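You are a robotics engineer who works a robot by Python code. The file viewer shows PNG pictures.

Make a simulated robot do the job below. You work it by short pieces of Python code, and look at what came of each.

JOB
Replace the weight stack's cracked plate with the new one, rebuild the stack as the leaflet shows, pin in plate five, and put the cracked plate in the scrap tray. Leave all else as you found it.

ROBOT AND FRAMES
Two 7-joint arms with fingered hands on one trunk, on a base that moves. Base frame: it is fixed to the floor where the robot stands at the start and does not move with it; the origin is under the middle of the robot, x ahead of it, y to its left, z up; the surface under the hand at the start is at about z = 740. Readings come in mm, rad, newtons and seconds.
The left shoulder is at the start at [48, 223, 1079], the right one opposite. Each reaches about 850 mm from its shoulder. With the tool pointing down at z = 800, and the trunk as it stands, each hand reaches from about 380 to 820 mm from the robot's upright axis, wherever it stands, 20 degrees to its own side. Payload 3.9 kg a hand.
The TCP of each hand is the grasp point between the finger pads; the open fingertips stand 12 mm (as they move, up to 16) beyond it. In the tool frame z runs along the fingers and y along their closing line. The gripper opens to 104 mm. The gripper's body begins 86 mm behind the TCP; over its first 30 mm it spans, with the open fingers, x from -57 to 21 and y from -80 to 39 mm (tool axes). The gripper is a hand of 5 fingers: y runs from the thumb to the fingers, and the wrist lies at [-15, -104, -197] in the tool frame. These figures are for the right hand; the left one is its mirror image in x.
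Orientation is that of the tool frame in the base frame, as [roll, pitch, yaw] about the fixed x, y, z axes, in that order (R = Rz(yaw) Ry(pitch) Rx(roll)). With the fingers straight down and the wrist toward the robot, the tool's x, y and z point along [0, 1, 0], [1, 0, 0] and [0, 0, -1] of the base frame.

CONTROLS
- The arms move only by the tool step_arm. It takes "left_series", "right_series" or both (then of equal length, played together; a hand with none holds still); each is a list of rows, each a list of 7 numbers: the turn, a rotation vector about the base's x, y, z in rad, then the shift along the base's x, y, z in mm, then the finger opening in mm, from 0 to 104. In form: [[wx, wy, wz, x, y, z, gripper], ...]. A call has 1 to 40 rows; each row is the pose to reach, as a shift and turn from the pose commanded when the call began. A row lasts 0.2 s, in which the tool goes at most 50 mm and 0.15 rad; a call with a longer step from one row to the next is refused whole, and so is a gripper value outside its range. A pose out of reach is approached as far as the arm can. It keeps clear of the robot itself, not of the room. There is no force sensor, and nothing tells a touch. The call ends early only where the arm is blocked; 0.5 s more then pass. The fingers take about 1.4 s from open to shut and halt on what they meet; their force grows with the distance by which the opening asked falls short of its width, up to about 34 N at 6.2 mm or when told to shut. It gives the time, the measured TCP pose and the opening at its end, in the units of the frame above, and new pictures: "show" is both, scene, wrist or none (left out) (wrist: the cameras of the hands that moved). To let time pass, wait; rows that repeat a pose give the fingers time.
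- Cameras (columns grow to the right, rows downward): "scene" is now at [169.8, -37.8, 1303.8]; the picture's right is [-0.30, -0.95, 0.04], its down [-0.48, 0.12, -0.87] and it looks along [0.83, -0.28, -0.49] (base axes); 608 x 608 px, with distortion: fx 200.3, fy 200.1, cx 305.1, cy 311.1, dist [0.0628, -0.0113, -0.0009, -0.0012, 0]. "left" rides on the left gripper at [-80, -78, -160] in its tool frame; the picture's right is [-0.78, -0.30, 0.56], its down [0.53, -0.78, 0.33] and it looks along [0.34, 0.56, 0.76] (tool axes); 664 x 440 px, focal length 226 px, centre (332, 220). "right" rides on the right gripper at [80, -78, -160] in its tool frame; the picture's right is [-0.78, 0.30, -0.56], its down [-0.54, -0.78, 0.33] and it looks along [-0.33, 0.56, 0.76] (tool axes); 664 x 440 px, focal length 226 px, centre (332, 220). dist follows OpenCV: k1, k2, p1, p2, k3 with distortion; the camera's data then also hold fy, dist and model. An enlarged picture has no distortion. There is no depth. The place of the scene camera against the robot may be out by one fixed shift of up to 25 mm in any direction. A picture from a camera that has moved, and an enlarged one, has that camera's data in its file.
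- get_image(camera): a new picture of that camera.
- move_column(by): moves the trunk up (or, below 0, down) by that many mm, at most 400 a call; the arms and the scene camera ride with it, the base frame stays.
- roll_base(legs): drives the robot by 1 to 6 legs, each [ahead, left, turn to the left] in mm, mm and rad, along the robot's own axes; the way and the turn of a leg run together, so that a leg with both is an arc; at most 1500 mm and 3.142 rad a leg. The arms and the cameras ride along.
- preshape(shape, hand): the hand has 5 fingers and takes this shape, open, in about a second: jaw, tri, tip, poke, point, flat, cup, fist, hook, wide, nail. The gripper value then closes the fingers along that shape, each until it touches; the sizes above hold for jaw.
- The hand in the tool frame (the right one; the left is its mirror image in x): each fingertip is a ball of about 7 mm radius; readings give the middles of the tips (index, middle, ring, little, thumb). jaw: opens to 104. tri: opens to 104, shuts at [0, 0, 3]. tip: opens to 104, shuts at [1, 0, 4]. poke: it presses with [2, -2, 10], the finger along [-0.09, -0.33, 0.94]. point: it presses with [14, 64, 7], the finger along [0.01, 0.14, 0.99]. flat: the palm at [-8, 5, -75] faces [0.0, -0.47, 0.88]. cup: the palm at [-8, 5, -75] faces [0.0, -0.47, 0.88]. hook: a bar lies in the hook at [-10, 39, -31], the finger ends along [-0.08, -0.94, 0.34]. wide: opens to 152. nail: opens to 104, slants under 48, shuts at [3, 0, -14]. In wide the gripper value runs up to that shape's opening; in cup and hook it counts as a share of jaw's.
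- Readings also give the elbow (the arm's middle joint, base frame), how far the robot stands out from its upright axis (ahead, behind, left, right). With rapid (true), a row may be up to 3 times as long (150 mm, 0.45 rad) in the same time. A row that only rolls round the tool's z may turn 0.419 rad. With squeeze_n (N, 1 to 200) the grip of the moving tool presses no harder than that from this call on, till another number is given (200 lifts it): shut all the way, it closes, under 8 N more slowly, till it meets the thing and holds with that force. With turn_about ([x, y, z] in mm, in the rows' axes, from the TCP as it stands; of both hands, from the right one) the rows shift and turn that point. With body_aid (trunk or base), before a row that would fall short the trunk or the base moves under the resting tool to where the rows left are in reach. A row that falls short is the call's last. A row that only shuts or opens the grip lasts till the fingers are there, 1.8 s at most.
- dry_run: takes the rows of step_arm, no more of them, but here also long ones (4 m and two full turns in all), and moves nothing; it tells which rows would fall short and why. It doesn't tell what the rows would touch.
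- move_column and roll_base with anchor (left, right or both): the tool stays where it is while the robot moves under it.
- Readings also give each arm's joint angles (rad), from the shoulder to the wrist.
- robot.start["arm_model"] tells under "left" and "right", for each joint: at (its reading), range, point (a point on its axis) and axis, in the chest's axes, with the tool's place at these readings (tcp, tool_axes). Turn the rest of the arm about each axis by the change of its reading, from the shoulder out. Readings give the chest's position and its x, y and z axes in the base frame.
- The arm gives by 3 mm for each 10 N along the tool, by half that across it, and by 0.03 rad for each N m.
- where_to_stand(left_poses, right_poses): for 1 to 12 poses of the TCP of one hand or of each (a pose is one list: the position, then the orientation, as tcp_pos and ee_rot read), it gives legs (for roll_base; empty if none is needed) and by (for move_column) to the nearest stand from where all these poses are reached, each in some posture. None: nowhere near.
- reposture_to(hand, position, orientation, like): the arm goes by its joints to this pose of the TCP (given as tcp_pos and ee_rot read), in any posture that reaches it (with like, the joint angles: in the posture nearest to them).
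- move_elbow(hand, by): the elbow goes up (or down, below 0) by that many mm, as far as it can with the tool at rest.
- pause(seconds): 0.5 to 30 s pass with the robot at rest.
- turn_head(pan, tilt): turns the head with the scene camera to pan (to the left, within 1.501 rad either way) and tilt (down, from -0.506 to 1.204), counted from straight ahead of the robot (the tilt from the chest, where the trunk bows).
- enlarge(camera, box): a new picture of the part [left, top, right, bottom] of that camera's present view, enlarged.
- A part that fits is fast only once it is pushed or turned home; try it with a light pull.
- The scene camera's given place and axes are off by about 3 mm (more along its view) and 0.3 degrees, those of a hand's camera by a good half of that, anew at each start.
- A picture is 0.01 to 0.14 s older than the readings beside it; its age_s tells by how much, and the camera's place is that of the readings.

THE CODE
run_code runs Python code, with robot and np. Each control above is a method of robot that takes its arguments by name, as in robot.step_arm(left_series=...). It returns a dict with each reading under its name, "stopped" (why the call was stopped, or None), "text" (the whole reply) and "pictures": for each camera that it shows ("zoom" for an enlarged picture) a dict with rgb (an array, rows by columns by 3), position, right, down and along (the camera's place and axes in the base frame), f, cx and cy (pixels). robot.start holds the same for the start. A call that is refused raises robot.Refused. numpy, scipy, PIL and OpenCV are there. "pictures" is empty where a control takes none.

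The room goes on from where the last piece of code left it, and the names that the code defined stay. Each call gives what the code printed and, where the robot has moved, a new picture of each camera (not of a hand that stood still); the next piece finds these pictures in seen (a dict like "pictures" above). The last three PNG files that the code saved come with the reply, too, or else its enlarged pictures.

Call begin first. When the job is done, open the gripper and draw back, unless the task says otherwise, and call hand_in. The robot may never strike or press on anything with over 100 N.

Request:
begin()

```text
The code runs in /workdir/runs/start0.
clock: 0.0
left_tcp_pos: [503.9, 16.7, 1237.9]
left_ee_rot: [-3.14, -0.001, 1.572]
left_grip_width: 103.7
left_shape: jaw
left_fingertips: [[-6.4, 57.7, 2.8], [10.8, 59.0, 4.3], [28.5, 59.5, -0.2], [42.7, 57.1, -19.8], [-0.1, -59.1, 1.9]]
left_joint angles: [2.176, 0.141, -1.014, 1.244, 1.21, -2.004, 0.976]
left_elbow: [335.6, 256.0, 1237.2]
right_tcp_pos: [330.5, -380.5, 1180.6]
right_ee_rot: [3.14, -0.003, 1.571]
right_grip_width: 103.5
right_shape: jaw
right_fingertips: [[5.3, 58.3, 3.0], [-10.9, 59.3, 3.8], [-27.8, 58.7, 0.1], [-42.6, 57.2, -17.7], [0.4, -58.2, 2.5]]
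right_joint angles: [0.506, 1.936, 0.471, 1.944, 1.962, -1.604, 0.513]
right_elbow: [18.8, -527.6, 1203.2]
trunk travel left (down, up): [-200.0, 191.0]
robot x, y, heading: [1.8, 2.7, -0.005]
stands out: [580.0, 415.0, 329.0, 604.0]
chest position: [8.7, -0.9, 1082.3]
chest axes: [[0.9912, 0.0002, -0.132], [0.0, 1.0, 0.0018], [0.132, -0.0018, 0.9912]]
head pan, tilt: [-0.311, 0.386]
at 0 s; pictures: scene, right, left
```

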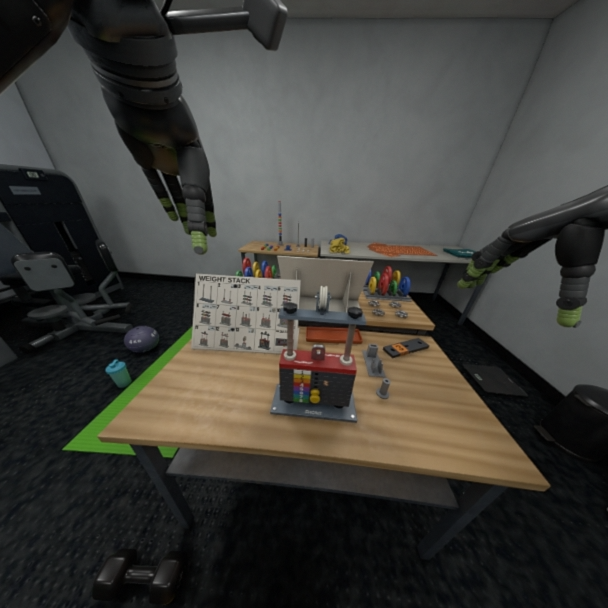

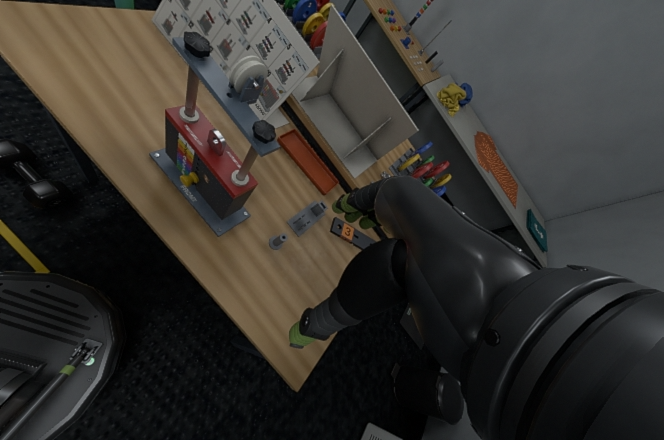

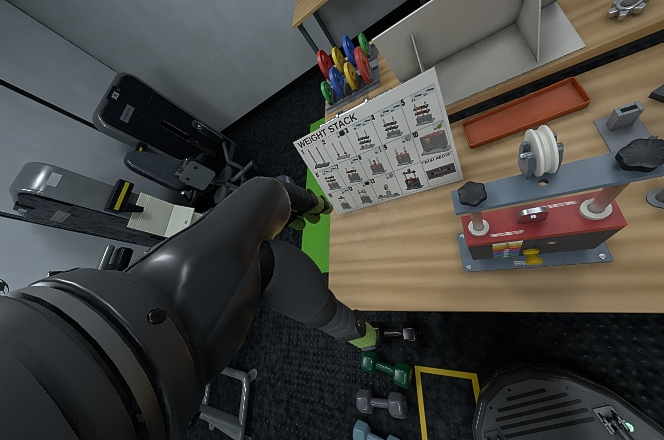

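```python
from PIL import Image
import cv2
print(robot.start.keys())
print(robot.start['arm_model'])
def save(p,name):
    Image.fromarray(p['rgb']).save(name)
r=robot.enlarge(camera='scene',box=[188,255,308,375]); save(r['pictures']['zoom'],'a.png'); print(r['text'])
r=robot.enlarge(camera='scene',box=[260,280,440,440]); save(r['pictures']['zoom'],'b.png')
r=robot.enlarge(camera='left',box=[285,60,475,220]); save(r['pictures']['zoom'],'c.png')
```

```text
dict_keys(['stopped', 'text', 'clock', 'left_tcp_pos', 'left_ee_rot', 'left_grip_width', 'left_shape', 'left_fingertips', 'left_joint angles', 'left_elbow', 'right_tcp_pos', 'right_ee_rot', 'right_grip_width', 'right_shape', 'right_fingertips', 'right_joint angles', 'right_elbow', 'trunk travel left (down, up)', 'robot x, y, heading', 'stands out', 'chest position', 'chest axes', 'head pan, tilt', 'pictures', 'arm_model'])
{'left': {'at': [2.1759, 0.1419, -1.01351, 1.24425, 1.20969, -2.00364, 0.97494], 'range': [[-1.15192, 2.96706], [-0.40143, 2.56563], [-2.56563, 2.56563], [0.03491, 2.51327], [-2.86234, 2.86234], [-2.00713, 2.00713], [-3.00197, 3.00197]], 'point': [[39.2, 155.5, 0.3], [39.2, 225.0, 0.1], [119.2, 239.0, 55.5], [301.7, 254.8, 194.8], [325.1, 190.4, 266.0], [339.3, 36.4, 401.5], [377.9, 36.3, 362.3]], 'axis': [[-0.0002, -1.0, 0.0018], [-0.5695, 0.0016, 0.822], [-0.8138, -0.1423, -0.5635], [0.5447, -0.5249, -0.6541], [-0.069, 0.7492, -0.6588], [-0.5895, -0.5633, -0.5789], [-0.7016, 0.002, 0.7125]], 'slides': [False, False, False, False, False, False, False], 'tcp': [468.8, 20.8, 219.7], 'tool_axes': [[-0.0004, 1.0, -0.0032], [0.9913, 0.0008, 0.1315], [0.1315, -0.0031, -0.9913]]}, 'right': {'at': [0.50615, 1.93592, 0.47072, 1.94377, 1.96245, -1.60361, 0.5133], 'range': [[-1.15192, 2.96706], [-0.40143, 2.56563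], [-2.56563, 2.56563], [0.03491, 2.51327], [-2.86234, 2.86234], [-2.00713, 2.00713], [-3.00197, 3.00197]], 'point': [[39.1, -151.6, 0.8], [39.1, -221.1, 0.9], [22.0, -312.8, 31.8], [-6.3, -523.6, 119.8], [52.5, -492.2, 192.8], [175.3, -391.0, 323.0], [213.9, -391.1, 283.8]], 'axis': [[-0.0002, -1.0, 0.0018], [-0.8743, -0.0007, -0.4855], [-0.1736, -0.9335, 0.3138], [-0.8006, 0.3193, 0.507], [0.5973, 0.4922, 0.6332], [0.3494, -0.8704, 0.3469], [0.7019, -0.0021, -0.7122]], 'slides': [False, False, False, False, False, False, False], 'tcp': [304.8, -376.5, 141.2], 'tool_axes': [[0.0003, 1.0, -0.0026], [0.9913, 0.0, 0.1319], [0.1319, -0.0026, -0.9913]]}}
5.09 times; it has an f, cx and cy of its own
at 0 s; pictures: a.png, b.png, c.png
```

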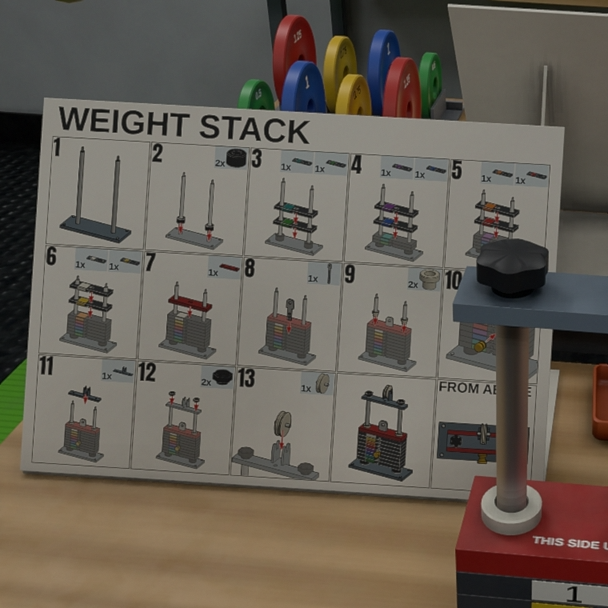

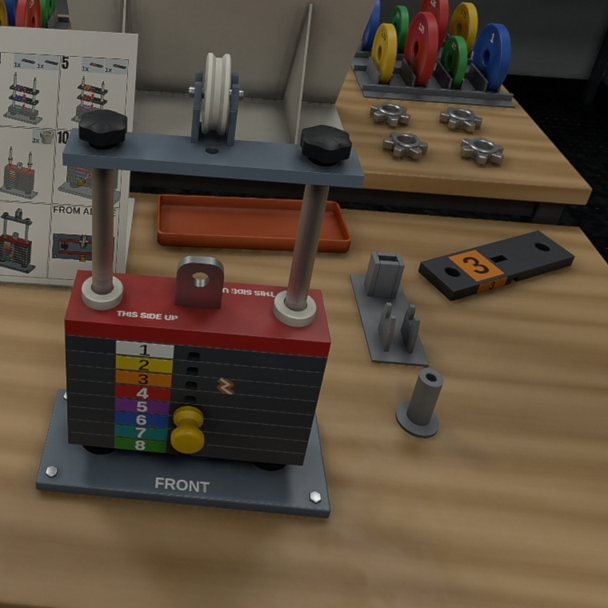

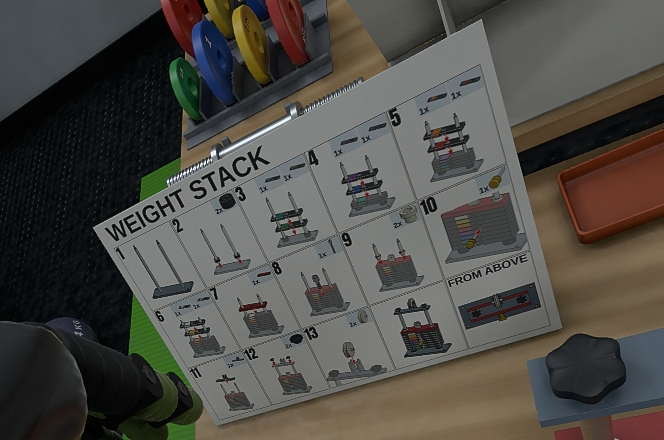

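```python
def zoom(cam,box,name):
    r=robot.enlarge(camera=cam,box=box); p=r['pictures']['zoom']; save(p,name); return p
zoom('left',[300,125,400,215],'a.png')
zoom('left',[370,80,470,160],'b.png')
zoom('left',[365,135,470,205],'c.png')
```

```text
at 0 s; pictures: a.png, b.png, c.png
```

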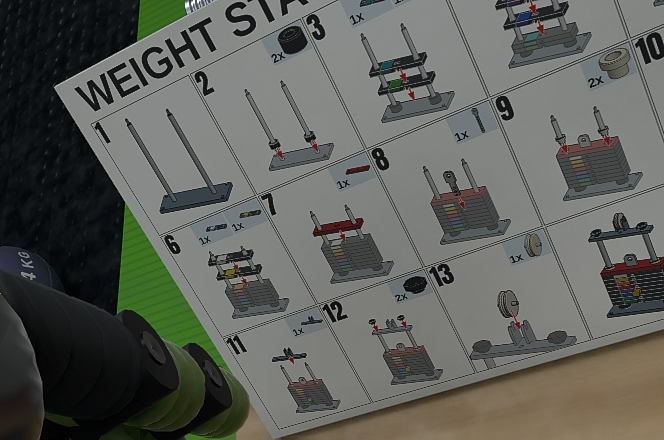

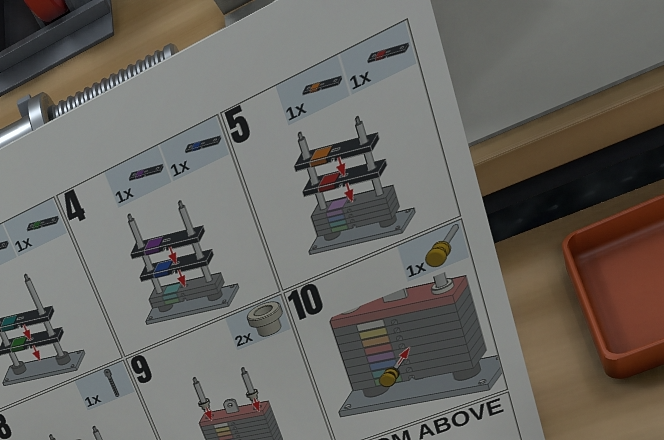

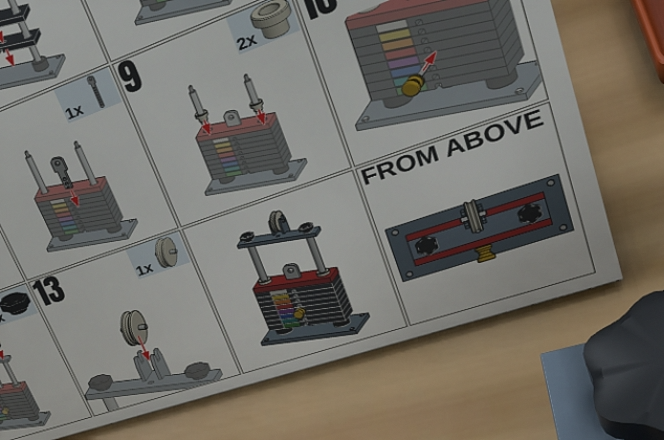

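```python
zoom('left',[440,110,664,290],'a.png')
zoom('right',[140,20,300,240],'b.png')
zoom('right',[255,120,385,260],'c.png')
```

```text
at 0 s; pictures: a.png, b.png, c.png
```

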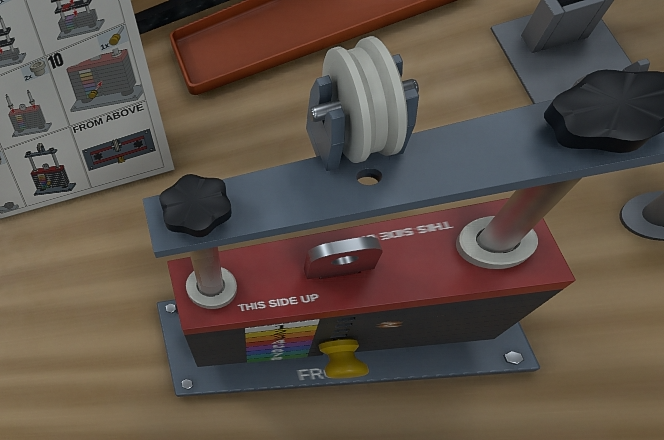

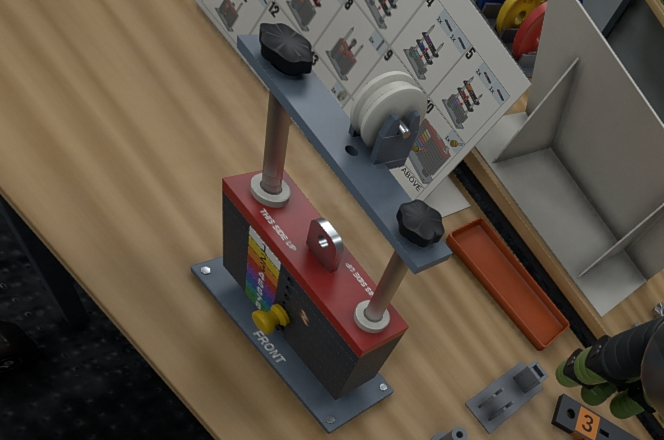

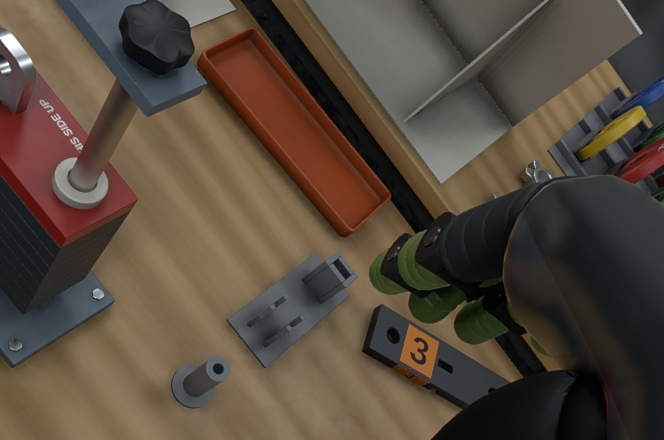

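```python
import time
from scipy.spatial.transform import Rotation as Rot
np.set_printoptions(precision=1,suppress=True,linewidth=150)
S0=robot.start['pictures']
for k,p in S0.items(): print(k,{a:(b if a!='rgb' else b.shape) for a,b in p.items()})
def ray(p,u,v):
    f=p['f']; fy=p.get('fy',f) or f
    if p.get('dist') is not None:
        K=np.array([[f,0,p['cx']],[0,fy,p['cy']],[0,0,1.]])
        x,y=cv2.undistortPoints(np.array([[[u,v]]],float),K,np.array(p['dist'],float))[0,0]
    else:
        x=(u-p['cx'])/f; y=(v-p['cy'])/fy
    d=x*np.array(p['right'])+y*np.array(p['down'])+np.array(p['along'])
    return np.array(p['position'],float),d/np.linalg.norm(d)
def onz(p,u,v,z):
    o,d=ray(p,u,v); return o+d*(z-o[2])/d[2]
def tri(*obs):
    A=np.zeros((3,3));b=np.zeros(3);rs=[]
    for p,u,v in obs:
        o,d=ray(p,u,v);M=np.eye(3)-np.outer(d,d);A+=M;b+=M@o;rs.append((o,M))
    X=np.linalg.solve(A,b)
    return X,np.array([np.linalg.norm(M@(X-o)) for o,M in rs])
def proj(p,X):
    X=np.atleast_2d(np.array(X,float))-np.array(p['position'])
    c=np.stack([X@np.array(p['right']),X@np.array(p['down']),X@np.array(p['along'])],1)
    f=p['f']; fy=p.get('fy',f) or f
    if p.get('dist') is not None:
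        K=np.array([[f,0,p['cx']],[0,fy,p['cy']],[0,0,1.]])
        return cv2.projectPoints(c,np.zeros(3),np.zeros(3),K,np.array(p['dist'],float))[0][:,0]
    return np.stack([p['cx']+f*c[:,0]/c[:,2],p['cy']+fy*c[:,1]/c[:,2]],1)
zs=zoom('scene',[260,280,440,440],'a.png')
zl=zoom('left',[440,110,664,290],'b.png')
zr=zoom('right',[140,20,300,240],'c.png')
for k,p in dict(zs=zs,zl=zl,zr=zr).items(): print(k,{a:(b if a!='rgb' else b.shape) for a,b in p.items()})
print('bolt FL',tri((zs,51,470),(zl,186,384),(zr,205,270)))
print('bolt FR',tri((zs,315,496),(zl,513,357),(zr,331,420)))
print('bar hole',tri((zs,212,151),(zl,369,177),(zr,351,150)))
print('knobL',tri((zs,102,122),(zl,195,200),(zr,287,43)))
print('knobR',tri((zs,326,137),(zl,622,103),(zr,421,219)))
print('eye',tri((zs,200,279),(zl,345,260),(zr,323,243)))
print('pin',tri((zs,187,438),(zl,347,369),(zr,262,321)))
```

```text
scene {'position': array([ 169.8,  -37.8, 1303.8]), 'right': array([-0.3, -1. ,  0. ]), 'down': array([-0.5,  0.1, -0.9]), 'along': array([ 0.8, -0.3, -0.5]), 'f': 200.3, 'cx': 305.1, 'cy': 311.1, 'fy': 200.1, 'dist': array([ 0.1, -0. , -0. , -0. ,  0. ]), 'model': 'radial', 'age_s': 0.034, 'rgb': (608, 608, 3)}
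right {'position': array([ 252.8, -301.6, 1343. ]), 'right': array([ 0.3, -0.8,  0.6]), 'down': array([-0.8, -0.5, -0.3]), 'along': array([ 0.6, -0.3, -0.8]), 'f': 226.0, 'cx': 332.0, 'cy': 220.0, 'age_s': 0.03, 'rgb': (440, 664, 3)}
left {'position': array([ 425.2,  -64. , 1396.7]), 'right': array([-0.3, -0.8, -0.6]), 'down': array([-0.8,  0.5, -0.3]), 'along': array([ 0.6,  0.3, -0.8]), 'f': 226.0, 'cx': 332.0, 'cy': 220.0, 'age_s': 0.041, 'rgb': (440, 664, 3)}
zs {'position': array([ 169.8,  -37.8, 1303.8]), 'right': array([-0.3, -1. ,  0. ]), 'down': array([-0.5,  0.1, -0.9]), 'along': array([ 0.8, -0.3, -0.5]), 'f': 690.1, 'cx': 154.3, 'cy': 140.1, 'age_s': 0.034, 'rgb': (608, 608, 3)}
zl {'position': array([ 425.2,  -64. , 1396.7]), 'right': array([-0.3, -0.8, -0.6]), 'down': array([-0.8,  0.5, -0.3]), 'along': array([ 0.6,  0.3, -0.8]), 'f': 552.4, 'cx': -147.6, 'cy': 268.9, 'age_s': 0.041, 'rgb': (440, 664, 3)}
zr {'position': array([ 252.8, -301.6, 1343. ]), 'right': array([ 0.3, -0.8,  0.6]), 'down': array([-0.8, -0.5, -0.3]), 'along': array([ 0.6, -0.3, -0.8]), 'f': 452.0, 'cx': 556.0, 'cy': 400.0, 'age_s': 0.03, 'rgb': (440, 664, 3)}
bolt FL (array([539. , -81.8, 776.3]), array([4.9, 6. , 2.6]))
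bolt FR (array([ 456.9, -284.6,  774.4]), array([5.5, 6.9, 2.5]))
bar hole (array([ 532.8, -197.8, 1071.9]), array([5.7, 6.4, 1.7]))
knobL (array([ 560.7, -130.8, 1088.1]), array([4.5, 4.9, 2. ]))
knobR (array([ 504.9, -265. , 1088.2]), array([5.6, 5.7, 1.7]))
eye (array([ 529.9, -197.2,  963.3]), array([5.7, 6.5, 2.9]))
pin (array([ 486.1, -178.4,  849.7]), array([4.9, 5.5, 1.9]))
at 0 s; pictures: a.png, b.png, c.png
```

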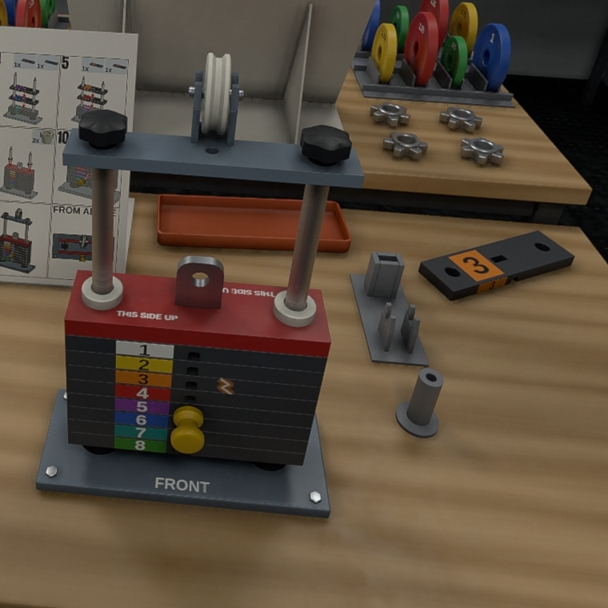

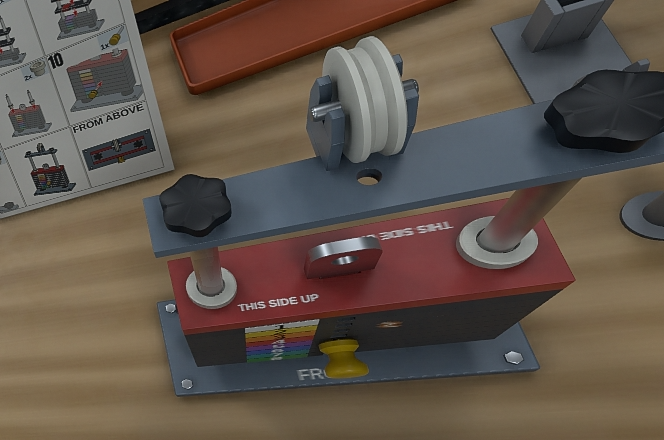

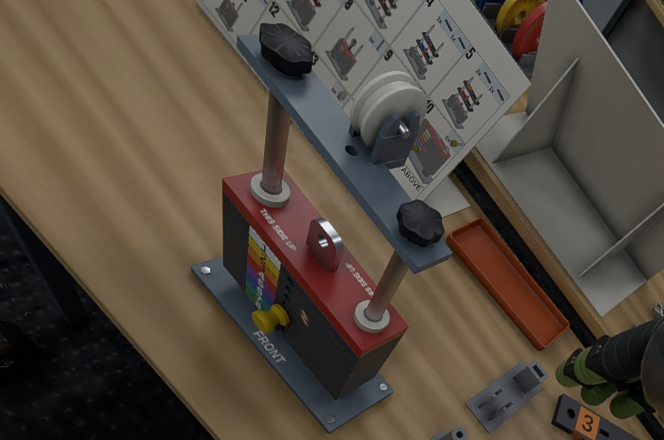

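```python
np.set_printoptions(precision=3,suppress=True,linewidth=150)
from scipy.optimize import least_squares
obs={'bFL':((51,470),(186,384),(205,270)),'bFR':((315,496),(513,357),(331,420)),'hole':((212,151),(369,177),(351,150)),
'kL':((102,122),(195,200),(287,43)),'kR':((326,137),(622,103),(421,219)),'eye':((200,279),(345,260),(323,243)),'pin':((187,438),(347,369),(262,321))}
P={}
for k,(a,b,c) in obs.items():
    X,e=tri((zl,*b),(zr,*c)); P[k]=X; print(k,X.round(1),e.round(1))
def res(d):
    p=dict(zs); p['position']=zs['position']+d
    return np.concatenate([proj(p,P[k])[0]-obs[k][0] for k in obs])
s=least_squares(res,np.zeros(3)); print(s.x,s.fun)
print(zs['right'],zs['down'],zs['along'])
```

```text
bFL [543.1 -77.1 760.9] [1.6 1.6]
bFR [ 459.7 -284.8  756.8] [2. 2.]
hole [ 537.  -195.6 1064.1] [2. 2.]
kL [ 564.8 -128.  1081.3] [1.3 1.3]
kR [ 508.5 -264.3 1080.9] [1.3 1.3]
eye [ 534.3 -195.2  951.1] [1.7 1.7]
pin [ 489.  -176.   837.7] [1.1 1.1]
[-5.202 10.424 -5.291] [ 0.308  0.302 -0.533  1.878 -1.29  -0.496  2.24  -1.723 -0.919  0.154 -0.059  2.219  0.239 -1.908]
[-0.303 -0.952  0.039] [-0.477  0.116 -0.871] [ 0.825 -0.282 -0.489]
at 0 s; pictures: none, as the robot has not moved
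```

```python
np.set_printoptions(precision=1,suppress=True,linewidth=150)
SOFF=np.array([-5.2,10.4,-5.3])
def sc(p):
    q=dict(p); q['position']=np.array(p['position'])+SOFF; return q
s0=sc(S0['scene']); zs2=sc(zs)
zr2=zoom('right',[255,120,385,260],'c.png')
print('table FR corner',tri((s0,549,486),(S0['right'],297,391)))
for n,uv in dict(FL=(98,435),FR=(549,486),BR=(430,337),BL=(190,342)).items(): print(n,onz(s0,*uv,742))
print('tube top',tri((zs2,430,376),(zr2,218,368)))
print('socket',tri((zs2,387,259),(zr2,342,269)))
print('plate hole',tri((zs2,452,272),(zr2,393,335)))
print('plate slot',tri((zs2,499,258),(zr2,446,366)))
print('plate hole2',onz(zs2,543,246,757))
print('tray',tri((zs2,158,197),(zr2,251,30)),tri((zs2,349,240),(zr2,345,236)),tri((zs2,341,202),(zr2,390,196)),tri((zs2,157,235),(zr2,198,62)))
print('holder corners',tri((zs2,372,359),(zr2,227,320)),tri((zs2,427,363),(zr2,264,366)))
for n,uv in dict(leafBL=(192,349),leafBR=(296,353)).items(): print(n,onz(s0,*uv,742))
# top-down map
def topmap(p,z,x0,x1,y0,y1,s=1.0):
    xs=np.arange(x1,x0,-s); ys=np.arange(y1,y0,-s)
    X,Y=np.meshgrid(xs,ys,indexing='ij')
    uv=proj(p,np.stack([X.ravel(),Y.ravel(),np.full(X.size,z)],1)).reshape(X.shape+(2,)).astype(np.float32)
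    im=cv2.remap(p['rgb'],uv[...,0],uv[...,1],cv2.INTER_CUBIC)
    for x in range(int(np.ceil(x0/100))*100,int(x1),100):
        r=int((x1-x)/s); cv2.line(im,(0,r),(im.shape[1],r),(0,255,255),1); cv2.putText(im,str(x),(2,r-2),0,0.4,(255,255,0))
    for y in range(int(np.ceil(y0/100))*100,int(y1),100):
        c=int((y1-y)/s); cv2.line(im,(c,0),(c,im.shape[0]),(0,255,255),1); cv2.putText(im,str(y),(c+2,12),0,0.4,(255,255,0))
    return im
Image.fromarray(topmap(s0,742,100,1100,-850,450,1.4)).save('a.png')
```

```text
table FR corner (array([ 209.9, -642. ,  738.5]), array([0.1, 0.1]))
FL [616.7 354.6 742. ]
FR [ 209.6 -638.2  742. ]
BR [ 724.1 -847.3  742. ]
BL [963.5 207.2 742. ]
tube top (array([ 511.1, -426.1,  804.4]), array([0., 0.]))
socket (array([ 680.1, -496.2,  795. ]), array([0.2, 0.2]))
plate hole (array([ 673.8, -593.1,  759.4]), array([0.2, 0.2]))
plate slot (array([ 679.1, -668.3,  760.9]), array([0.1, 0.1]))
plate hole2 [ 688.3 -748.5  757. ]
tray (array([ 916. , -294. ,  759.8]), array([1.1, 1.1])) (array([ 742.6, -491.8,  772.3]), array([4.3, 4.3])) (array([ 818.2, -520.4,  779.9]), array([0.9, 0.9])) (array([ 832.1, -267.6,  757.1]), array([4.6, 4.6]))
holder corners (array([ 586.3, -425.8,  748.4]), array([0.5, 0.5])) (array([ 564. , -477.6,  750.8]), array([0.5, 0.5]))
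leafBL [912.6 192.5 742. ]
leafBR [ 775.9 -204.9  742. ]
at 0 s; pictures: c.png, a.png
```

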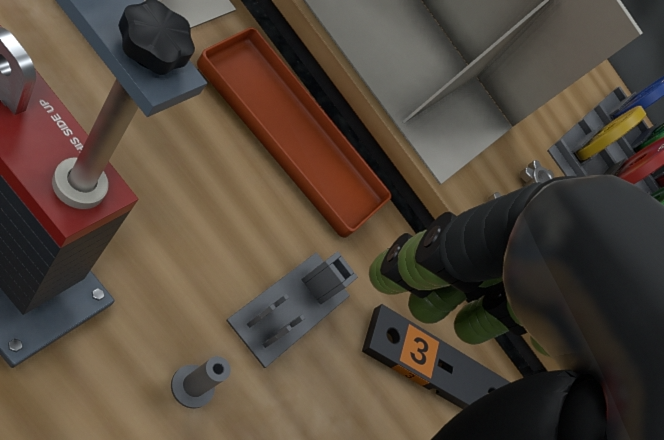

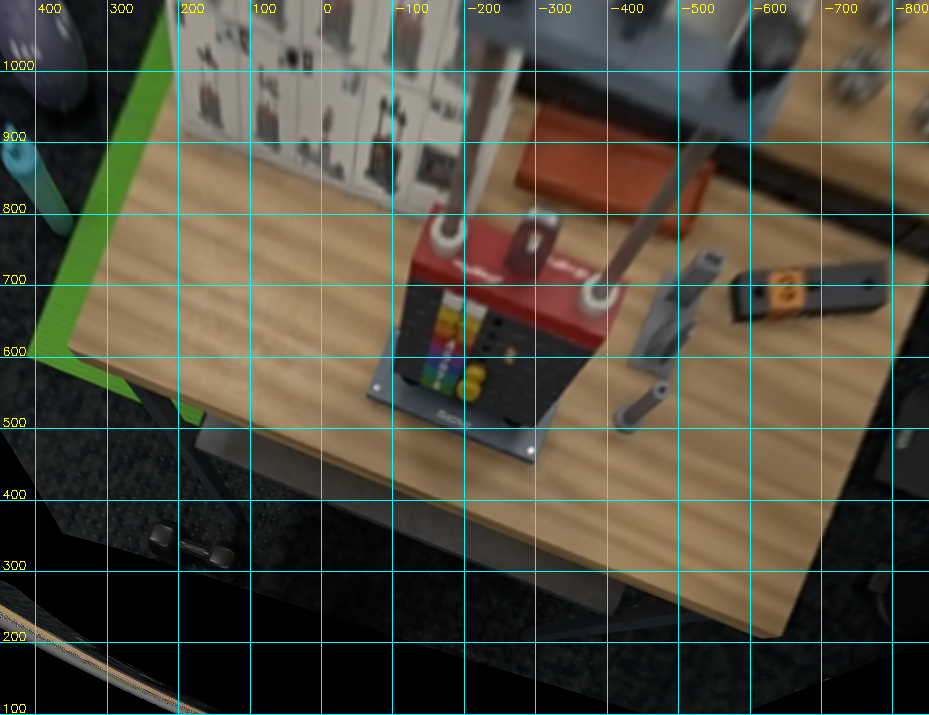

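```python
TH=np.radians(-22.4)
O=np.array([536.5,-196.0,0])
def Rz(a): return Rot.from_euler('z',a).as_matrix()
def W(u,v,z): return O+Rz(TH)@np.array([u,v,z],float)
def L(X): return Rz(-TH)@(np.array(X,float)-O)
RD=np.array([[0,1,0],[1,0,0],[0,0,-1.]]).T
def eul(R): return Rot.from_matrix(R).as_euler('xyz')
def pose(X,R): return list(map(float,X))+list(map(float,eul(R)))
R0=Rz(TH)@RD
ps=[pose(W(0,0,880),R0),pose(W(0,74,1100),R0),pose(W(0,-74,1100),R0),pose(W(20,0,1200),R0),pose(W(311,-382,750),Rz(0.09)@RD),pose(W(345,-68,765),R0),pose(W(247,-223,900),R0),pose(W(-60,-400,750),R0)]
r=robot.where_to_stand(right_poses=ps); print(r['text'])
r=robot.turn_head(pan=-0.3,tilt=1.1); print(r['text'])
```

```text
legs: [[300.0, -225.0, 0.0]]
by: 100.0
clock: 1.5
left_tcp_pos: [504.1, 16.7, 1238.0]
left_ee_rot: [-3.14, -0.002, 1.572]
left_grip_width: 103.7
left_shape: jaw
left_fingertips: [[-6.4, 57.7, 2.8], [10.8, 59.0, 4.3], [28.5, 59.5, -0.2], [42.7, 57.1, -19.8], [-0.1, -59.1, 1.9]]
left_joint angles: [2.176, 0.141, -1.014, 1.241, 1.21, -2.004, 0.972]
left_elbow: [335.5, 250.6, 1239.1]
right_tcp_pos: [330.7, -380.5, 1180.3]
right_ee_rot: [-3.141, -0.003, 1.571]
right_grip_width: 103.5
right_shape: jaw
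right_fingertips: [[5.3, 58.3, 3.0], [-10.9, 59.3, 3.8], [-27.8, 58.7, 0.1], [-42.6, 57.2, -17.7], [0.4, -58.2, 2.5]]
right_joint angles: [0.506, 1.936, 0.471, 1.944, 1.963, -1.604, 0.513]
right_elbow: [18.7, -526.4, 1201.3]
trunk travel left (down, up): [-200.0, 191.0]
robot x, y, heading: [1.8, 2.7, -0.005]
stands out: [580.0, 415.0, 328.0, 604.0]
chest position: [8.6, -0.9, 1082.3]
chest axes: [[0.9913, 0.0002, -0.132], [0.0, 1.0, 0.0018], [0.132, -0.0018, 0.9913]]
head pan, tilt: [-0.3, 1.098]
at 1 s; pictures: scene
```

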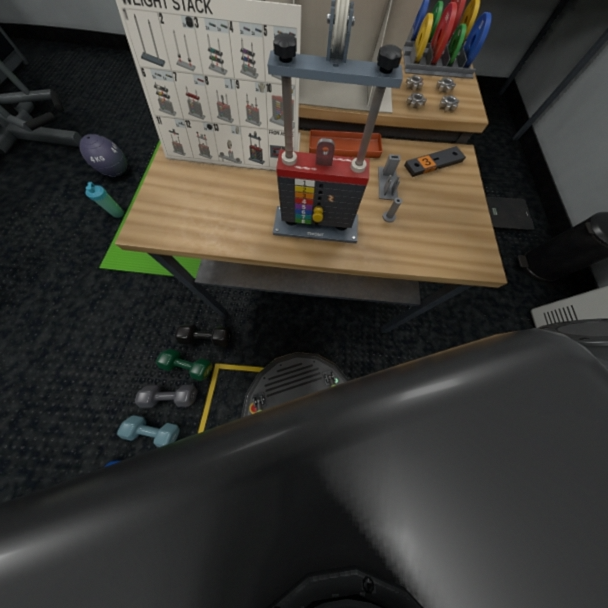

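```python
s1=sc(seen['scene'])
for z in (0,100,150,200,250,300): print(z,'basefront',onz(s1,300,353,z),'shelf',L(onz(s1,305,295,z)),L(onz(s1,419,304,z)))
print('shelf corner',tri((s1,419,304),(s0,457,506)))
print('legs',L(onz(s1,225,316,0)),L(onz(s1,388,330,0)))
print('db',onz(s1,226,335,40),onz(s1,210,370,40),onz(s1,195,395,40),onz(s1,178,434,40))
print('robot in stack frame',L([0,0,0]))
AM=robot.start['arm_model']
def fk_chest(h,q):
    m=AM[h]; T=np.eye(4); pts=[]
    for i in range(7):
        a=np.array(m['axis'][i]);a=a/np.linalg.norm(a);p=np.array(m['point'][i])
        pts.append((T@np.r_[p,1])[:3])
        R=Rot.from_rotvec(a*(q[i]-m['at'][i])).as_matrix();M=np.eye(4);M[:3,:3]=R;M[:3,3]=p-R@p;T=T@M
    X=(T@np.r_[m['tcp'],1])[:3]; R=T[:3,:3]@np.array(m['tool_axes']).T
    return X,R,np.array(pts)
st=robot.start
def chest(st): return np.array(st['chest position']),np.array(st['chest axes']).T
def fk(h,q,ch):
    X,R,pts=fk_chest(h,q); c,C=ch
    return c+C@X,C@R,c+pts@C.T
print(fk('right',st['right_joint angles'],chest(st)))
for p in ps:
    print(np.round(L(p[:3])),robot.where_to_stand(right_poses=[p])['text'].replace('\n',' '))
```

```text
0 basefront [277.1 -78.8   0. ] shelf [103.   15.6   0. ] [ 119.2 -747.2    0. ]
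100 basefront [264.1 -73.5 100. ] shelf [ 57.5  15.  100. ] [  72.5 -686.   100. ]
150 basefront [257.5 -70.9 150. ] shelf [ 34.8  14.7 150. ] [  49.1 -655.3  150. ]
200 basefront [251.  -68.3 200. ] shelf [ 12.1  14.4 200. ] [  25.7 -624.7  200. ]
250 basefront [244.5 -65.6 250. ] shelf [-10.7  14.1 250. ] [   2.3 -594.1  250. ]
300 basefront [238. -63. 300.] shelf [-33.4  13.8 300. ] [ -21.1 -563.4  300. ]
shelf corner (array([ 292.4, -671.6,  349.9]), array([0.1, 0.1]))
legs [-99.  504.9   0. ] [ -83.  -533.9   -0. ]
db [500.9 312.1  40. ] [329.1 425.7  40. ] [225.4 514.4  40. ] [ 72.6 607.5  40. ]
robot in stack frame [-570.7  -23.2    0. ]
(array([ 329.4, -377.7, 1181.3]), array([[-0.,  1., -0.],
       [ 1.,  0., -0.],
       [-0., -0., -1.]]), array([[  47.6, -152.5, 1077.7],
       [  47.6, -222. , 1077.6],
       [  34.7, -313.8, 1110.4],
       [  18.3, -524.7, 1201. ],
       [  86.2, -493.4, 1265.6],
       [ 225.1, -392.3, 1378.6],
       [ 258.1, -392.4, 1334.7]]))
[  0.   0. 880.] legs: [] by: 0.0
[   0.   74. 1100.] legs: [] by: 0.0
[  -0.  -74. 1100.] legs: [] by: 0.0
[  20.   -0. 1200.] legs: [] by: 100.0
[ 311. -382.  750.] legs: [[150.0, -150.0, 0.0]] by: -100.0
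[345. -68. 765.] legs: [[150.0, 0.0, 0.0]] by: -100.0
[ 247. -223.  900.] legs: [[75.0, -75.0, 0.0]] by: 0.0
[ -60. -400.  750.] legs: [] by: 0.0
at 1 s; pictures: scene
```

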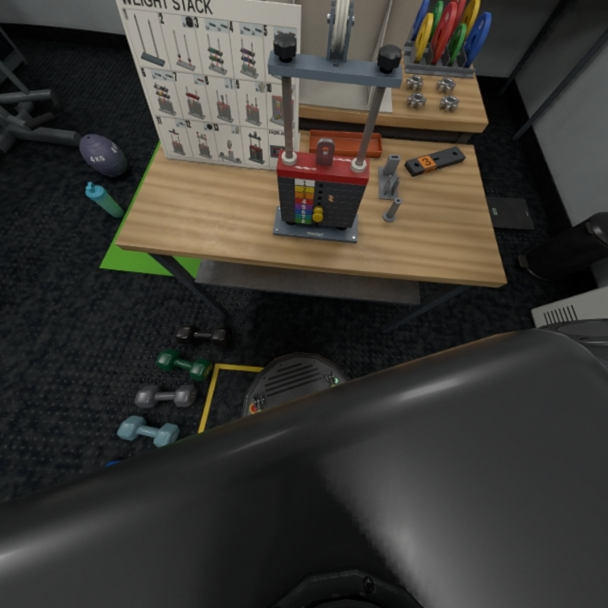

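```python
np.set_printoptions(precision=2,suppress=True,linewidth=150)
robot.turn_head(pan=-0.3,tilt=0.6)
CH={0:chest(st)}
tot=0
for by in (100,85,-185,-90,-90,180):
    r=robot.move_column(by=by); tot+=by; CH[tot]=chest(r)
    print(tot,r['stopped'],r['chest position'],r['chest axes'][0],r['trunk travel left (down, up)'],r['left_tcp_pos'],r['right_tcp_pos'],r['stands out'],r['robot x, y, heading'])
```

```text
100 None [-20.0, -3.0, 1185.5] [0.9995, 0.0001, -0.0328] [-300.0, 91.0] [504.3, 17.7, 1339.0] [330.1, -381.6, 1281.5] [581.0, 368.0, 310.0, 593.0] [1.8, 2.7, -0.005]
185 None [-29.4, -2.4, 1271.1] [1.0, 0.0, -0.0014] [-385.0, 6.0] [504.7, 17.4, 1422.2] [330.3, -380.1, 1364.9] [580.0, 305.0, 305.0, 591.0] [1.8, 2.7, -0.005]
0 None [8.3, -1.0, 1085.2] [0.9916, 0.0002, -0.1291] [-200.0, 191.0] [502.0, 16.7, 1238.1] [329.2, -381.2, 1181.9] [578.0, 415.0, 328.0, 599.0] [1.8, 2.7, -0.005]
-90 None [50.6, -1.8, 984.3] [0.9609, 0.0004, -0.2769] [-110.0, 281.0] [500.9, 16.2, 1149.8] [329.7, -379.6, 1092.3] [577.0, 444.0, 343.0, 602.0] [1.7, 2.7, -0.005]
-180 None [105.0, 0.3, 873.9] [0.8861, 0.0007, -0.4635] [-20.0, 371.0] [499.9, 16.5, 1060.6] [328.2, -380.4, 1002.6] [577.0, 463.0, 351.0, 599.0] [1.6, 2.7, -0.005]
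0 None [10.2, -2.2, 1079.8] [0.9907, 0.0003, -0.1364] [-200.0, 191.0] [503.7, 17.0, 1236.9] [331.5, -380.3, 1179.5] [580.0, 416.0, 328.0, 595.0] [1.9, 2.7, -0.005]
at 16 s; pictures: scene
```

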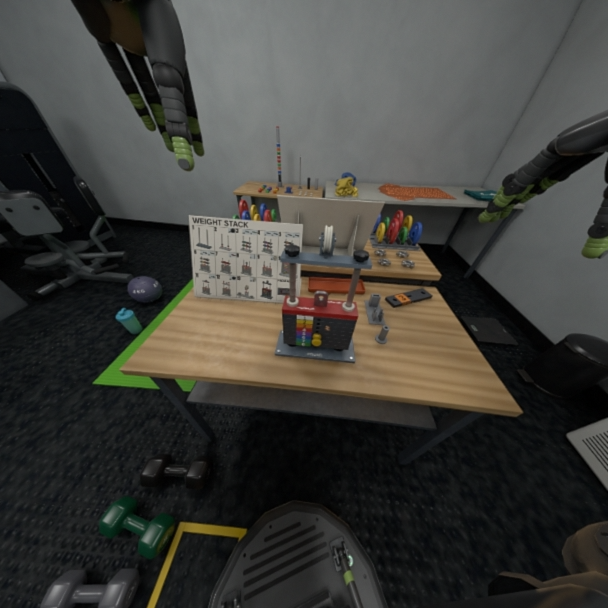

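```python
r=robot.turn_head(pan=-1.3,tilt=0.6); sR=sc(r['pictures']['scene']); save(sR,'a.png')
r=robot.turn_head(pan=1.3,tilt=0.6); sL=sc(r['pictures']['scene']); save(sL,'b.png')
r=robot.turn_head(pan=-0.3,tilt=0.6)
```

```text
at 22 s; pictures: scene, a.png, b.png
```

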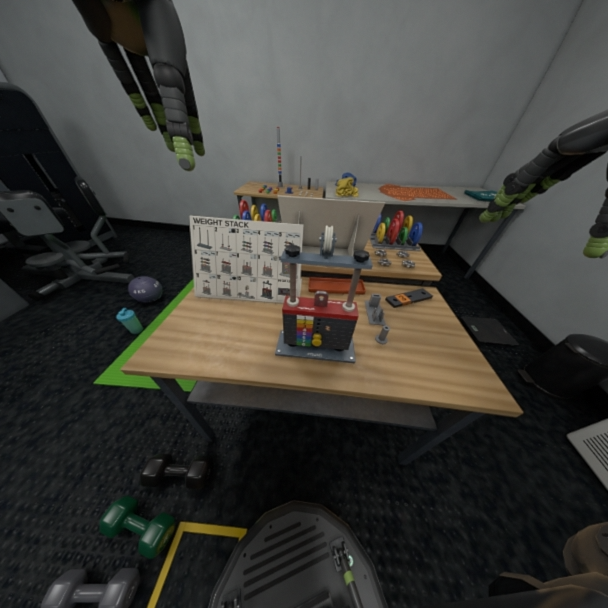

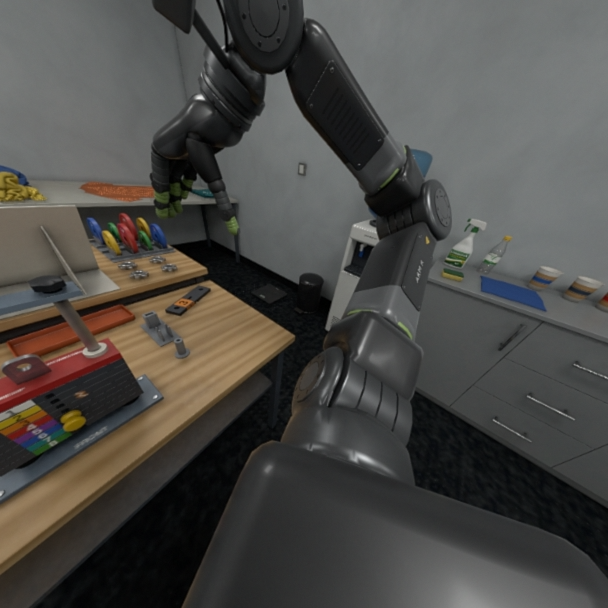

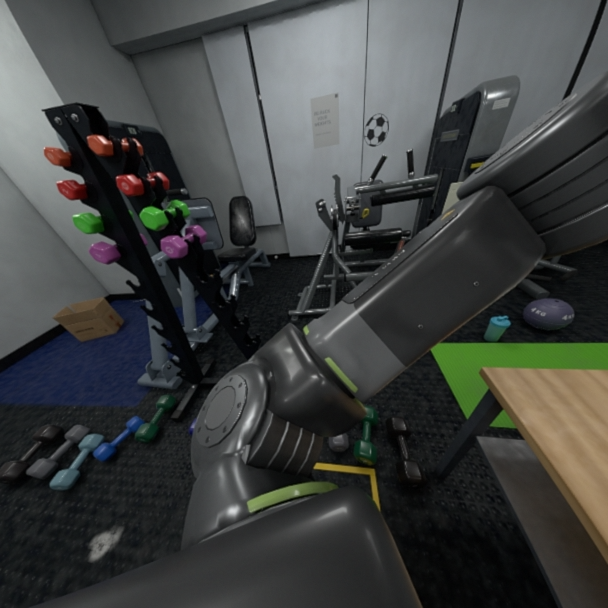

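```python
np.set_printoptions(precision=2,suppress=True,linewidth=150)
s2=sc(seen['scene'])
for uv in [(495,585),(570,545),(600,530),(570,435)]: print(uv,onz(s2,*uv,50))
print('counter',onz(sR,420,392,0),onz(sR,600,510,0))
zoom('scene',[470,470,608,608],'a.png')
def ik(h,X,R,ch,q0=None,n=8,seed=0):
    lo,hi=np.array(AM[h]['range']).T
    rng=np.random.default_rng(seed); best=None
    def f(q):
        x,r,_=fk(h,q,ch)
        m=(q-(lo+hi)/2)/((hi-lo)/2)
        return np.r_[(x-X)/2,Rot.from_matrix(r@R.T).as_rotvec()*100,0.5*m**3]
    for i in range(n):
        qq=np.array(q0) if (i==0 and q0 is not None) else lo+(hi-lo)*rng.uniform(.15,.85,7)
        s=least_squares(f,np.clip(qq,lo+1e-3,hi-1e-3),bounds=(lo,hi),max_nfev=60)
        if best is None or s.cost<best.cost: best=s
        if q0 is not None and n==1: break
    q=best.x; x,r,pts=fk(h,q,ch)
    return q,np.linalg.norm(x-X),np.min(np.minimum(q-lo,hi-q)),pts
def chest_at(col,u,v,hd):
    c,C=CH[col]; B=Rz(hd); b=W(u,v,0)
    return b+B@c,B@C
tests={'plate':(W(0,0,880),R0),'lift':(W(0,0,1120),R0),'knobL':(W(0,74,1085),R0),'pulley':(W(20,0,1170),R0),'new':(W(311,-382,750),Rz(0.09)@RD),'tray':(W(345,-68,765),R0),'socket':(W(247,-223,960),R0),'park':(W(-70,-400,750),R0)}
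for (u,v,hd) in [(-430,-60,TH),(-430,-120,TH),(-430,-160,-0.15)]:
  print('stand',u,v,hd)
  for k,(X,R) in tests.items():
    out=[]
    for col in (-90,0,100):
        q,e,m,pts=ik('right',X,R,chest_at(col,u,v,hd),q0=st['right_joint angles'],n=1)
        out.append((col,round(e),round(m,2)))
    print('  ',k,out)
```

```text
(495, 585) [-130.87 -697.87   50.  ]
(570, 545) [ -144.46 -1078.98    50.  ]
(600, 530) [ -153.18 -1251.32    50.  ]
(570, 435) [  124.19 -1563.81    50.  ]
counter [ -683.59 -1217.82     0.  ] [-1485.15  -828.78     0.  ]
stand -430 -60 -0.3909537524467298
   plate [(-90, 60, np.float64(0.0)), (0, 69, np.float64(0.0)), (100, 117, np.float64(0.0))]
   lift [(-90, 67, np.float64(0.0)), (0, 63, np.float64(0.0)), (100, 62, np.float64(0.0))]
   knobL [(-90, 103, np.float64(0.0)), (0, 102, np.float64(0.0)), (100, 107, np.float64(0.0))]
   pulley [(-90, 75, np.float64(0.0)), (0, 68, np.float64(0.0)), (100, 65, np.float64(0.0))]
   new [(-90, 0, np.float64(0.01)), (0, 4, np.float64(0.09)), (100, 40, np.float64(0.09))]
   tray [(-90, 107, np.float64(0.0)), (0, 184, np.float64(0.0)), (100, 61, np.float64(0.09))]
   socket [(-90, 3, np.float64(0.0)), (0, 10, np.float64(0.0)), (100, 51, np.float64(0.0))]
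   park [(-90, 9, np.float64(0.0)), (0, 0, np.float64(0.15)), (100, 0, np.float64(0.46))]
stand -430 -120 -0.3909537524467298
   plate [(-90, 92, np.float64(0.0)), (0, 106, np.float64(0.0)), (100, 149, np.float64(0.0))]
   lift [(-90, 97, np.float64(0.0)), (0, 95, np.float64(0.0)), (100, 96, np.float64(0.0))]
   knobL [(-90, 139, np.float64(0.0)), (0, 139, np.float64(0.0)), (100, 149, np.float64(0.0))]
   pulley [(-90, 105, np.float64(0.0)), (0, 99, np.float64(0.0)), (100, 97, np.float64(0.0))]
   new [(-90, 0, np.float64(0.02)), (0, 0, np.float64(0.31)), (100, 34, np.float64(0.09))]
   tray [(-90, 141, np.float64(0.0)), (0, 217, np.float64(0.0)), (100, 76, np.float64(0.09))]
   socket [(-90, 23, np.float64(0.0)), (0, 32, np.float64(0.0)), (100, 76, np.float64(0.0))]
   park [(-90, 24, np.float64(0.0)), (0, 0, np.float64(0.07)), (100, 0, np.float64(0.39))]
stand -430 -160 -0.15
   plate [(-90, 66, np.float64(0.0)), (0, 76, np.float64(0.0)), (100, 124, np.float64(0.0))]
   lift [(-90, 76, np.float64(0.0)), (0, 72, np.float64(0.0)), (100, 71, np.float64(0.0))]
   knobL [(-90, 111, np.float64(0.0)), (0, 109, np.float64(0.0)), (100, 116, np.float64(0.0))]
   pulley [(-90, 82, np.float64(0.0)), (0, 75, np.float64(0.0)), (100, 72, np.float64(0.0))]
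   new [(-90, 0, np.float64(0.89)), (0, 0, np.float64(0.95)), (100, 1, np.float64(0.1))]
   tray [(-90, 70, np.float64(0.0)), (0, 143, np.float64(0.0)), (100, 48, np.float64(0.09))]
   socket [(-90, 0, np.float64(0.08)), (0, 0, np.float64(0.03)), (100, 17, np.float64(0.0))]
   park [(-90, 47, np.float64(0.0)), (0, 20, np.float64(0.0)), (100, 0, np.float64(0.24))]
at 22 s; pictures: a.png
```

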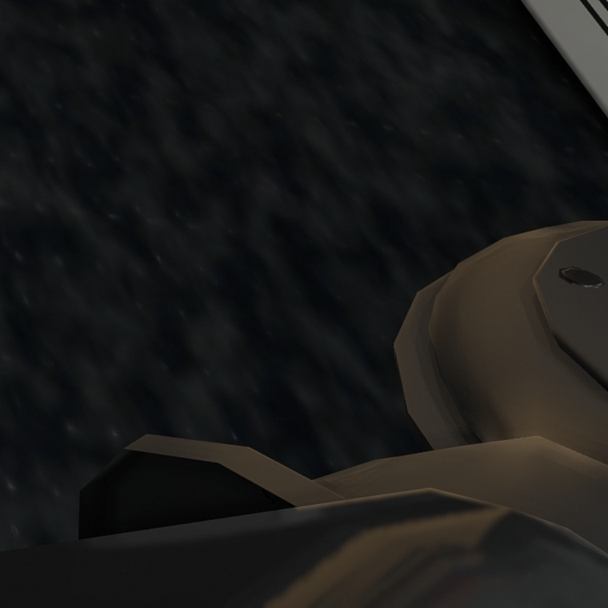

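```python
def fkj(h,q,ch):
    m=AM[h]; c,C=ch
    R=C.copy(); t=c.copy(); P=[];A=[]
    for i in range(7):
        a=_AX[h][i];p=_PT[h][i]
        P.append(t+R@p);A.append(R@a)
        th=q[i]-m['at'][i];K=_KK[h][i]
        Ri=np.eye(3)+np.sin(th)*K+(1-np.cos(th))*K@K
        t=t+R@(p-Ri@p);R=R@Ri
    X=t+R@np.array(m['tcp']);Rt=R@_TA[h]
    P=np.array(P);A=np.array(A)
    J=np.vstack([np.cross(A,X-P).T,A.T])
    return X,Rt,J,P
_AX={h:[np.array(a)/np.linalg.norm(a) for a in AM[h]['axis']] for h in AM}
_PT={h:[np.array(a) for a in AM[h]['point']] for h in AM}
_KK={h:[np.array([[0,-a[2],a[1]],[a[2],0,-a[0]],[-a[1],a[0],0]]) for a in _AX[h]] for h in AM}
_TA={h:Rot.from_matrix(np.array(AM[h]['tool_axes']).T).as_matrix() for h in AM}
def ik1(h,X,R,ch,q,it=120):
    lo,hi=np.array(AM[h]['range']).T; q=np.clip(np.array(q,float),lo,hi); mid=(lo+hi)/2;hw=(hi-lo)/2
    Wt=np.array([1,1,1,250,250,250.])/250
    for k in range(it):
        x,r,J,P=fkj(h,q,ch)
        e=np.r_[X-x,cv2.Rodrigues(R@r.T)[0].ravel()]*Wt; J=J*Wt[:,None]
        m=(q-mid)/hw
        w=np.where(np.abs(m)>0.995,0.05,1.0)
        Jw=J*w
        Jp=Jw.T@np.linalg.inv(Jw@Jw.T+1e-3*np.eye(6))
        dq=w*(Jp@e)
        if k<it-20:
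            g=-0.25*m**7; dq+=g-w*(Jp@(J@g))
        n=np.abs(dq).max(); dq*=min(1,0.3/max(n,1e-9))
        q=np.clip(q+dq,lo,hi)
    x,r,J,P=fkj(h,q,ch)
    err=np.linalg.norm(x-X)+250*np.linalg.norm(cv2.Rodrigues(R@r.T)[0])
    return q,err,float(np.min(np.minimum(q-lo,hi-q))),P
def iks(h,X,R,ch,n=14):
    lo,hi=np.array(AM[h]['range']).T; rng=np.random.default_rng(0); out=[]
    for i in range(n):
        q,e,m,P=ik1(h,X,R,ch,lo+(hi-lo)*rng.uniform(.1,.9,7),it=80)
        if e<2 and not any(np.abs(q-o[0]).max()<0.6 for o in out): out.append((q,m,P))
    return sorted(out,key=lambda o:-o[1])
t=time.time()
for k,(X,R) in tests.items():
    print(k)
    for q,m,P in iks('right',X,R,chest_at(0,-450,0,TH)): print('   ',q,round(m,2),'elbow',L(P[3]).round())
print(time.time()-t)
```

```text
plate
    [ 1.88  0.34 -1.74  2.05  1.03 -1.51  1.76] 0.47 elbow [ -90. -314. 1126.]
    [ 1.98  0.32 -1.84  2.05 -2.07  1.41 -1.32] 0.47 elbow [ -94. -308. 1156.]
    [ 2.72 -0.25 -2.57  2.05  1.4  -0.46  2.21] 0.0 elbow [-219. -131. 1332.]
lift
    [ 2.43  0.33 -1.61  1.75 -1.51  1.54 -1.73] 0.47 elbow [-162. -310. 1283.]
    [ 2.42  0.33 -1.61  1.75  1.63 -1.55  1.41] 0.46 elbow [-161. -311. 1282.]
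knobL
    [ 2.38  0.12 -1.64  1.64 -1.55  1.5  -1.62] 0.51 elbow [-144. -241. 1278.]
    [ 2.38  0.12 -1.64  1.64  1.59 -1.51  1.52] 0.5 elbow [-143. -242. 1277.]
pulley
    [ 2.47  0.29 -1.6   1.55 -1.46  1.58 -1.88] 0.43 elbow [-170. -297. 1296.]
    [ 2.47  0.29 -1.59  1.55  1.68 -1.59  1.26] 0.42 elbow [-169. -297. 1295.]
new
tray
socket
    [ 1.91  0.58 -1.68  1.15  1.35 -1.11  0.65] 0.89 elbow [-121. -385. 1131.]
    [ 1.88  0.58 -1.61  1.15 -1.83  1.14 -2.5 ] 0.5 elbow [-120. -386. 1123.]
    [ 1.31 -0.06  0.15  1.15 -0.13 -1.67 -0.11] 0.33 elbow [ -91. -206.  967.]
    [ 2.22 -0.4   2.32  1.16 -1.82 -0.8  -0.7 ] 0.01 elbow [-126. -110. 1215.]
park
    [ 1.02  1.67 -1.4   2.2   0.7  -0.65  1.  ] 0.32 elbow [-408. -551. 1085.]
    [ 0.53  1.69 -0.96  2.2  -2.48  0.61 -2.07] 0.32 elbow [-399. -551. 1100.]
    [-0.64  1.3   0.43  2.2  -2.33  0.86 -2.47] 0.32 elbow [-444. -541. 1004.]
    [ 0.16  0.19  0.63  2.2  -2.65  1.73  2.77] 0.22 elbow [-378. -298.  756.]
    [ 1.78 -0.24  2.11  2.2  -0.72 -1.44 -2.18] 0.17 elbow [ -78. -164. 1087.]
    [-0.59  2.43 -0.41  2.2   2.59  0.54 -0.27] 0.13 elbow [-226. -443. 1245.]
4.18161678314209
at 22 s; pictures: none, as the robot has not moved
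```

```python
ST={}
def upd(r):
    ST.update({k:v for k,v in r.items() if k not in('pictures','text')}); return r
def base_to(u,v,hd,**kw):
    x,y,h=ST['robot x, y, heading']; T=W(u,v,0)
    d=Rz(-h)@np.array([T[0]-x,T[1]-y,0])
    legs=[]
    if abs(hd-h)>0.02:
        legs.append([0,0,float(hd-h)]); d=Rz(-hd)@np.array([T[0]-x,T[1]-y,0])
    legs.append([float(d[0]),float(d[1]),0])
    r=upd(robot.roll_base(legs=legs,**kw)); x,y,h=r['robot x, y, heading']; print('base',r['stopped'],L([x,y,0]),h); return r
upd(robot.move_column(by=50))
r=base_to(-490,-20,TH)
r=upd(robot.turn_head(pan=0,tilt=0.7)); print(r['text'])
```

```text
base None [-489.14  -20.12    0.  ] -0.382
clock: 27.4
left_tcp_pos: [547.9, -200.5, 1288.7]
left_ee_rot: [-3.14, 0.0, 1.193]
left_grip_width: 103.4
left_shape: jaw
left_fingertips: [[-6.4, 57.7, 2.8], [10.8, 59.0, 4.3], [28.5, 59.5, -0.2], [42.7, 57.1, -19.8], [-0.1, -59.1, 1.9]]
left_joint angles: [2.08, 0.11, -0.965, 1.189, 1.122, -2.007, 0.916]
left_elbow: [461.5, 79.3, 1280.0]
right_tcp_pos: [236.9, -506.0, 1230.8]
right_ee_rot: [3.139, -0.002, 1.192]
right_grip_width: 103.6
right_shape: jaw
right_fingertips: [[5.3, 58.3, 3.0], [-10.9, 59.3, 3.8], [-27.8, 58.7, 0.1], [-42.6, 57.2, -17.7], [0.4, -58.2, 2.5]]
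right_joint angles: [0.468, 2.032, 0.342, 1.922, 2.011, -1.473, 0.466]
right_elbow: [-124.2, -501.9, 1281.5]
trunk travel left (down, up): [-249.0, 142.0]
robot x, y, heading: [76.4, -28.1, -0.382]
stands out: [579.0, 394.0, 319.0, 594.0]
chest position: [64.1, -28.7, 1133.4]
chest axes: [[0.926, -0.37, -0.0746], [0.3712, 0.9286, 0.0018], [0.0686, -0.0294, 0.9972]]
head pan, tilt: [0.0, 0.702]
at 27 s; pictures: scene, right, left
```

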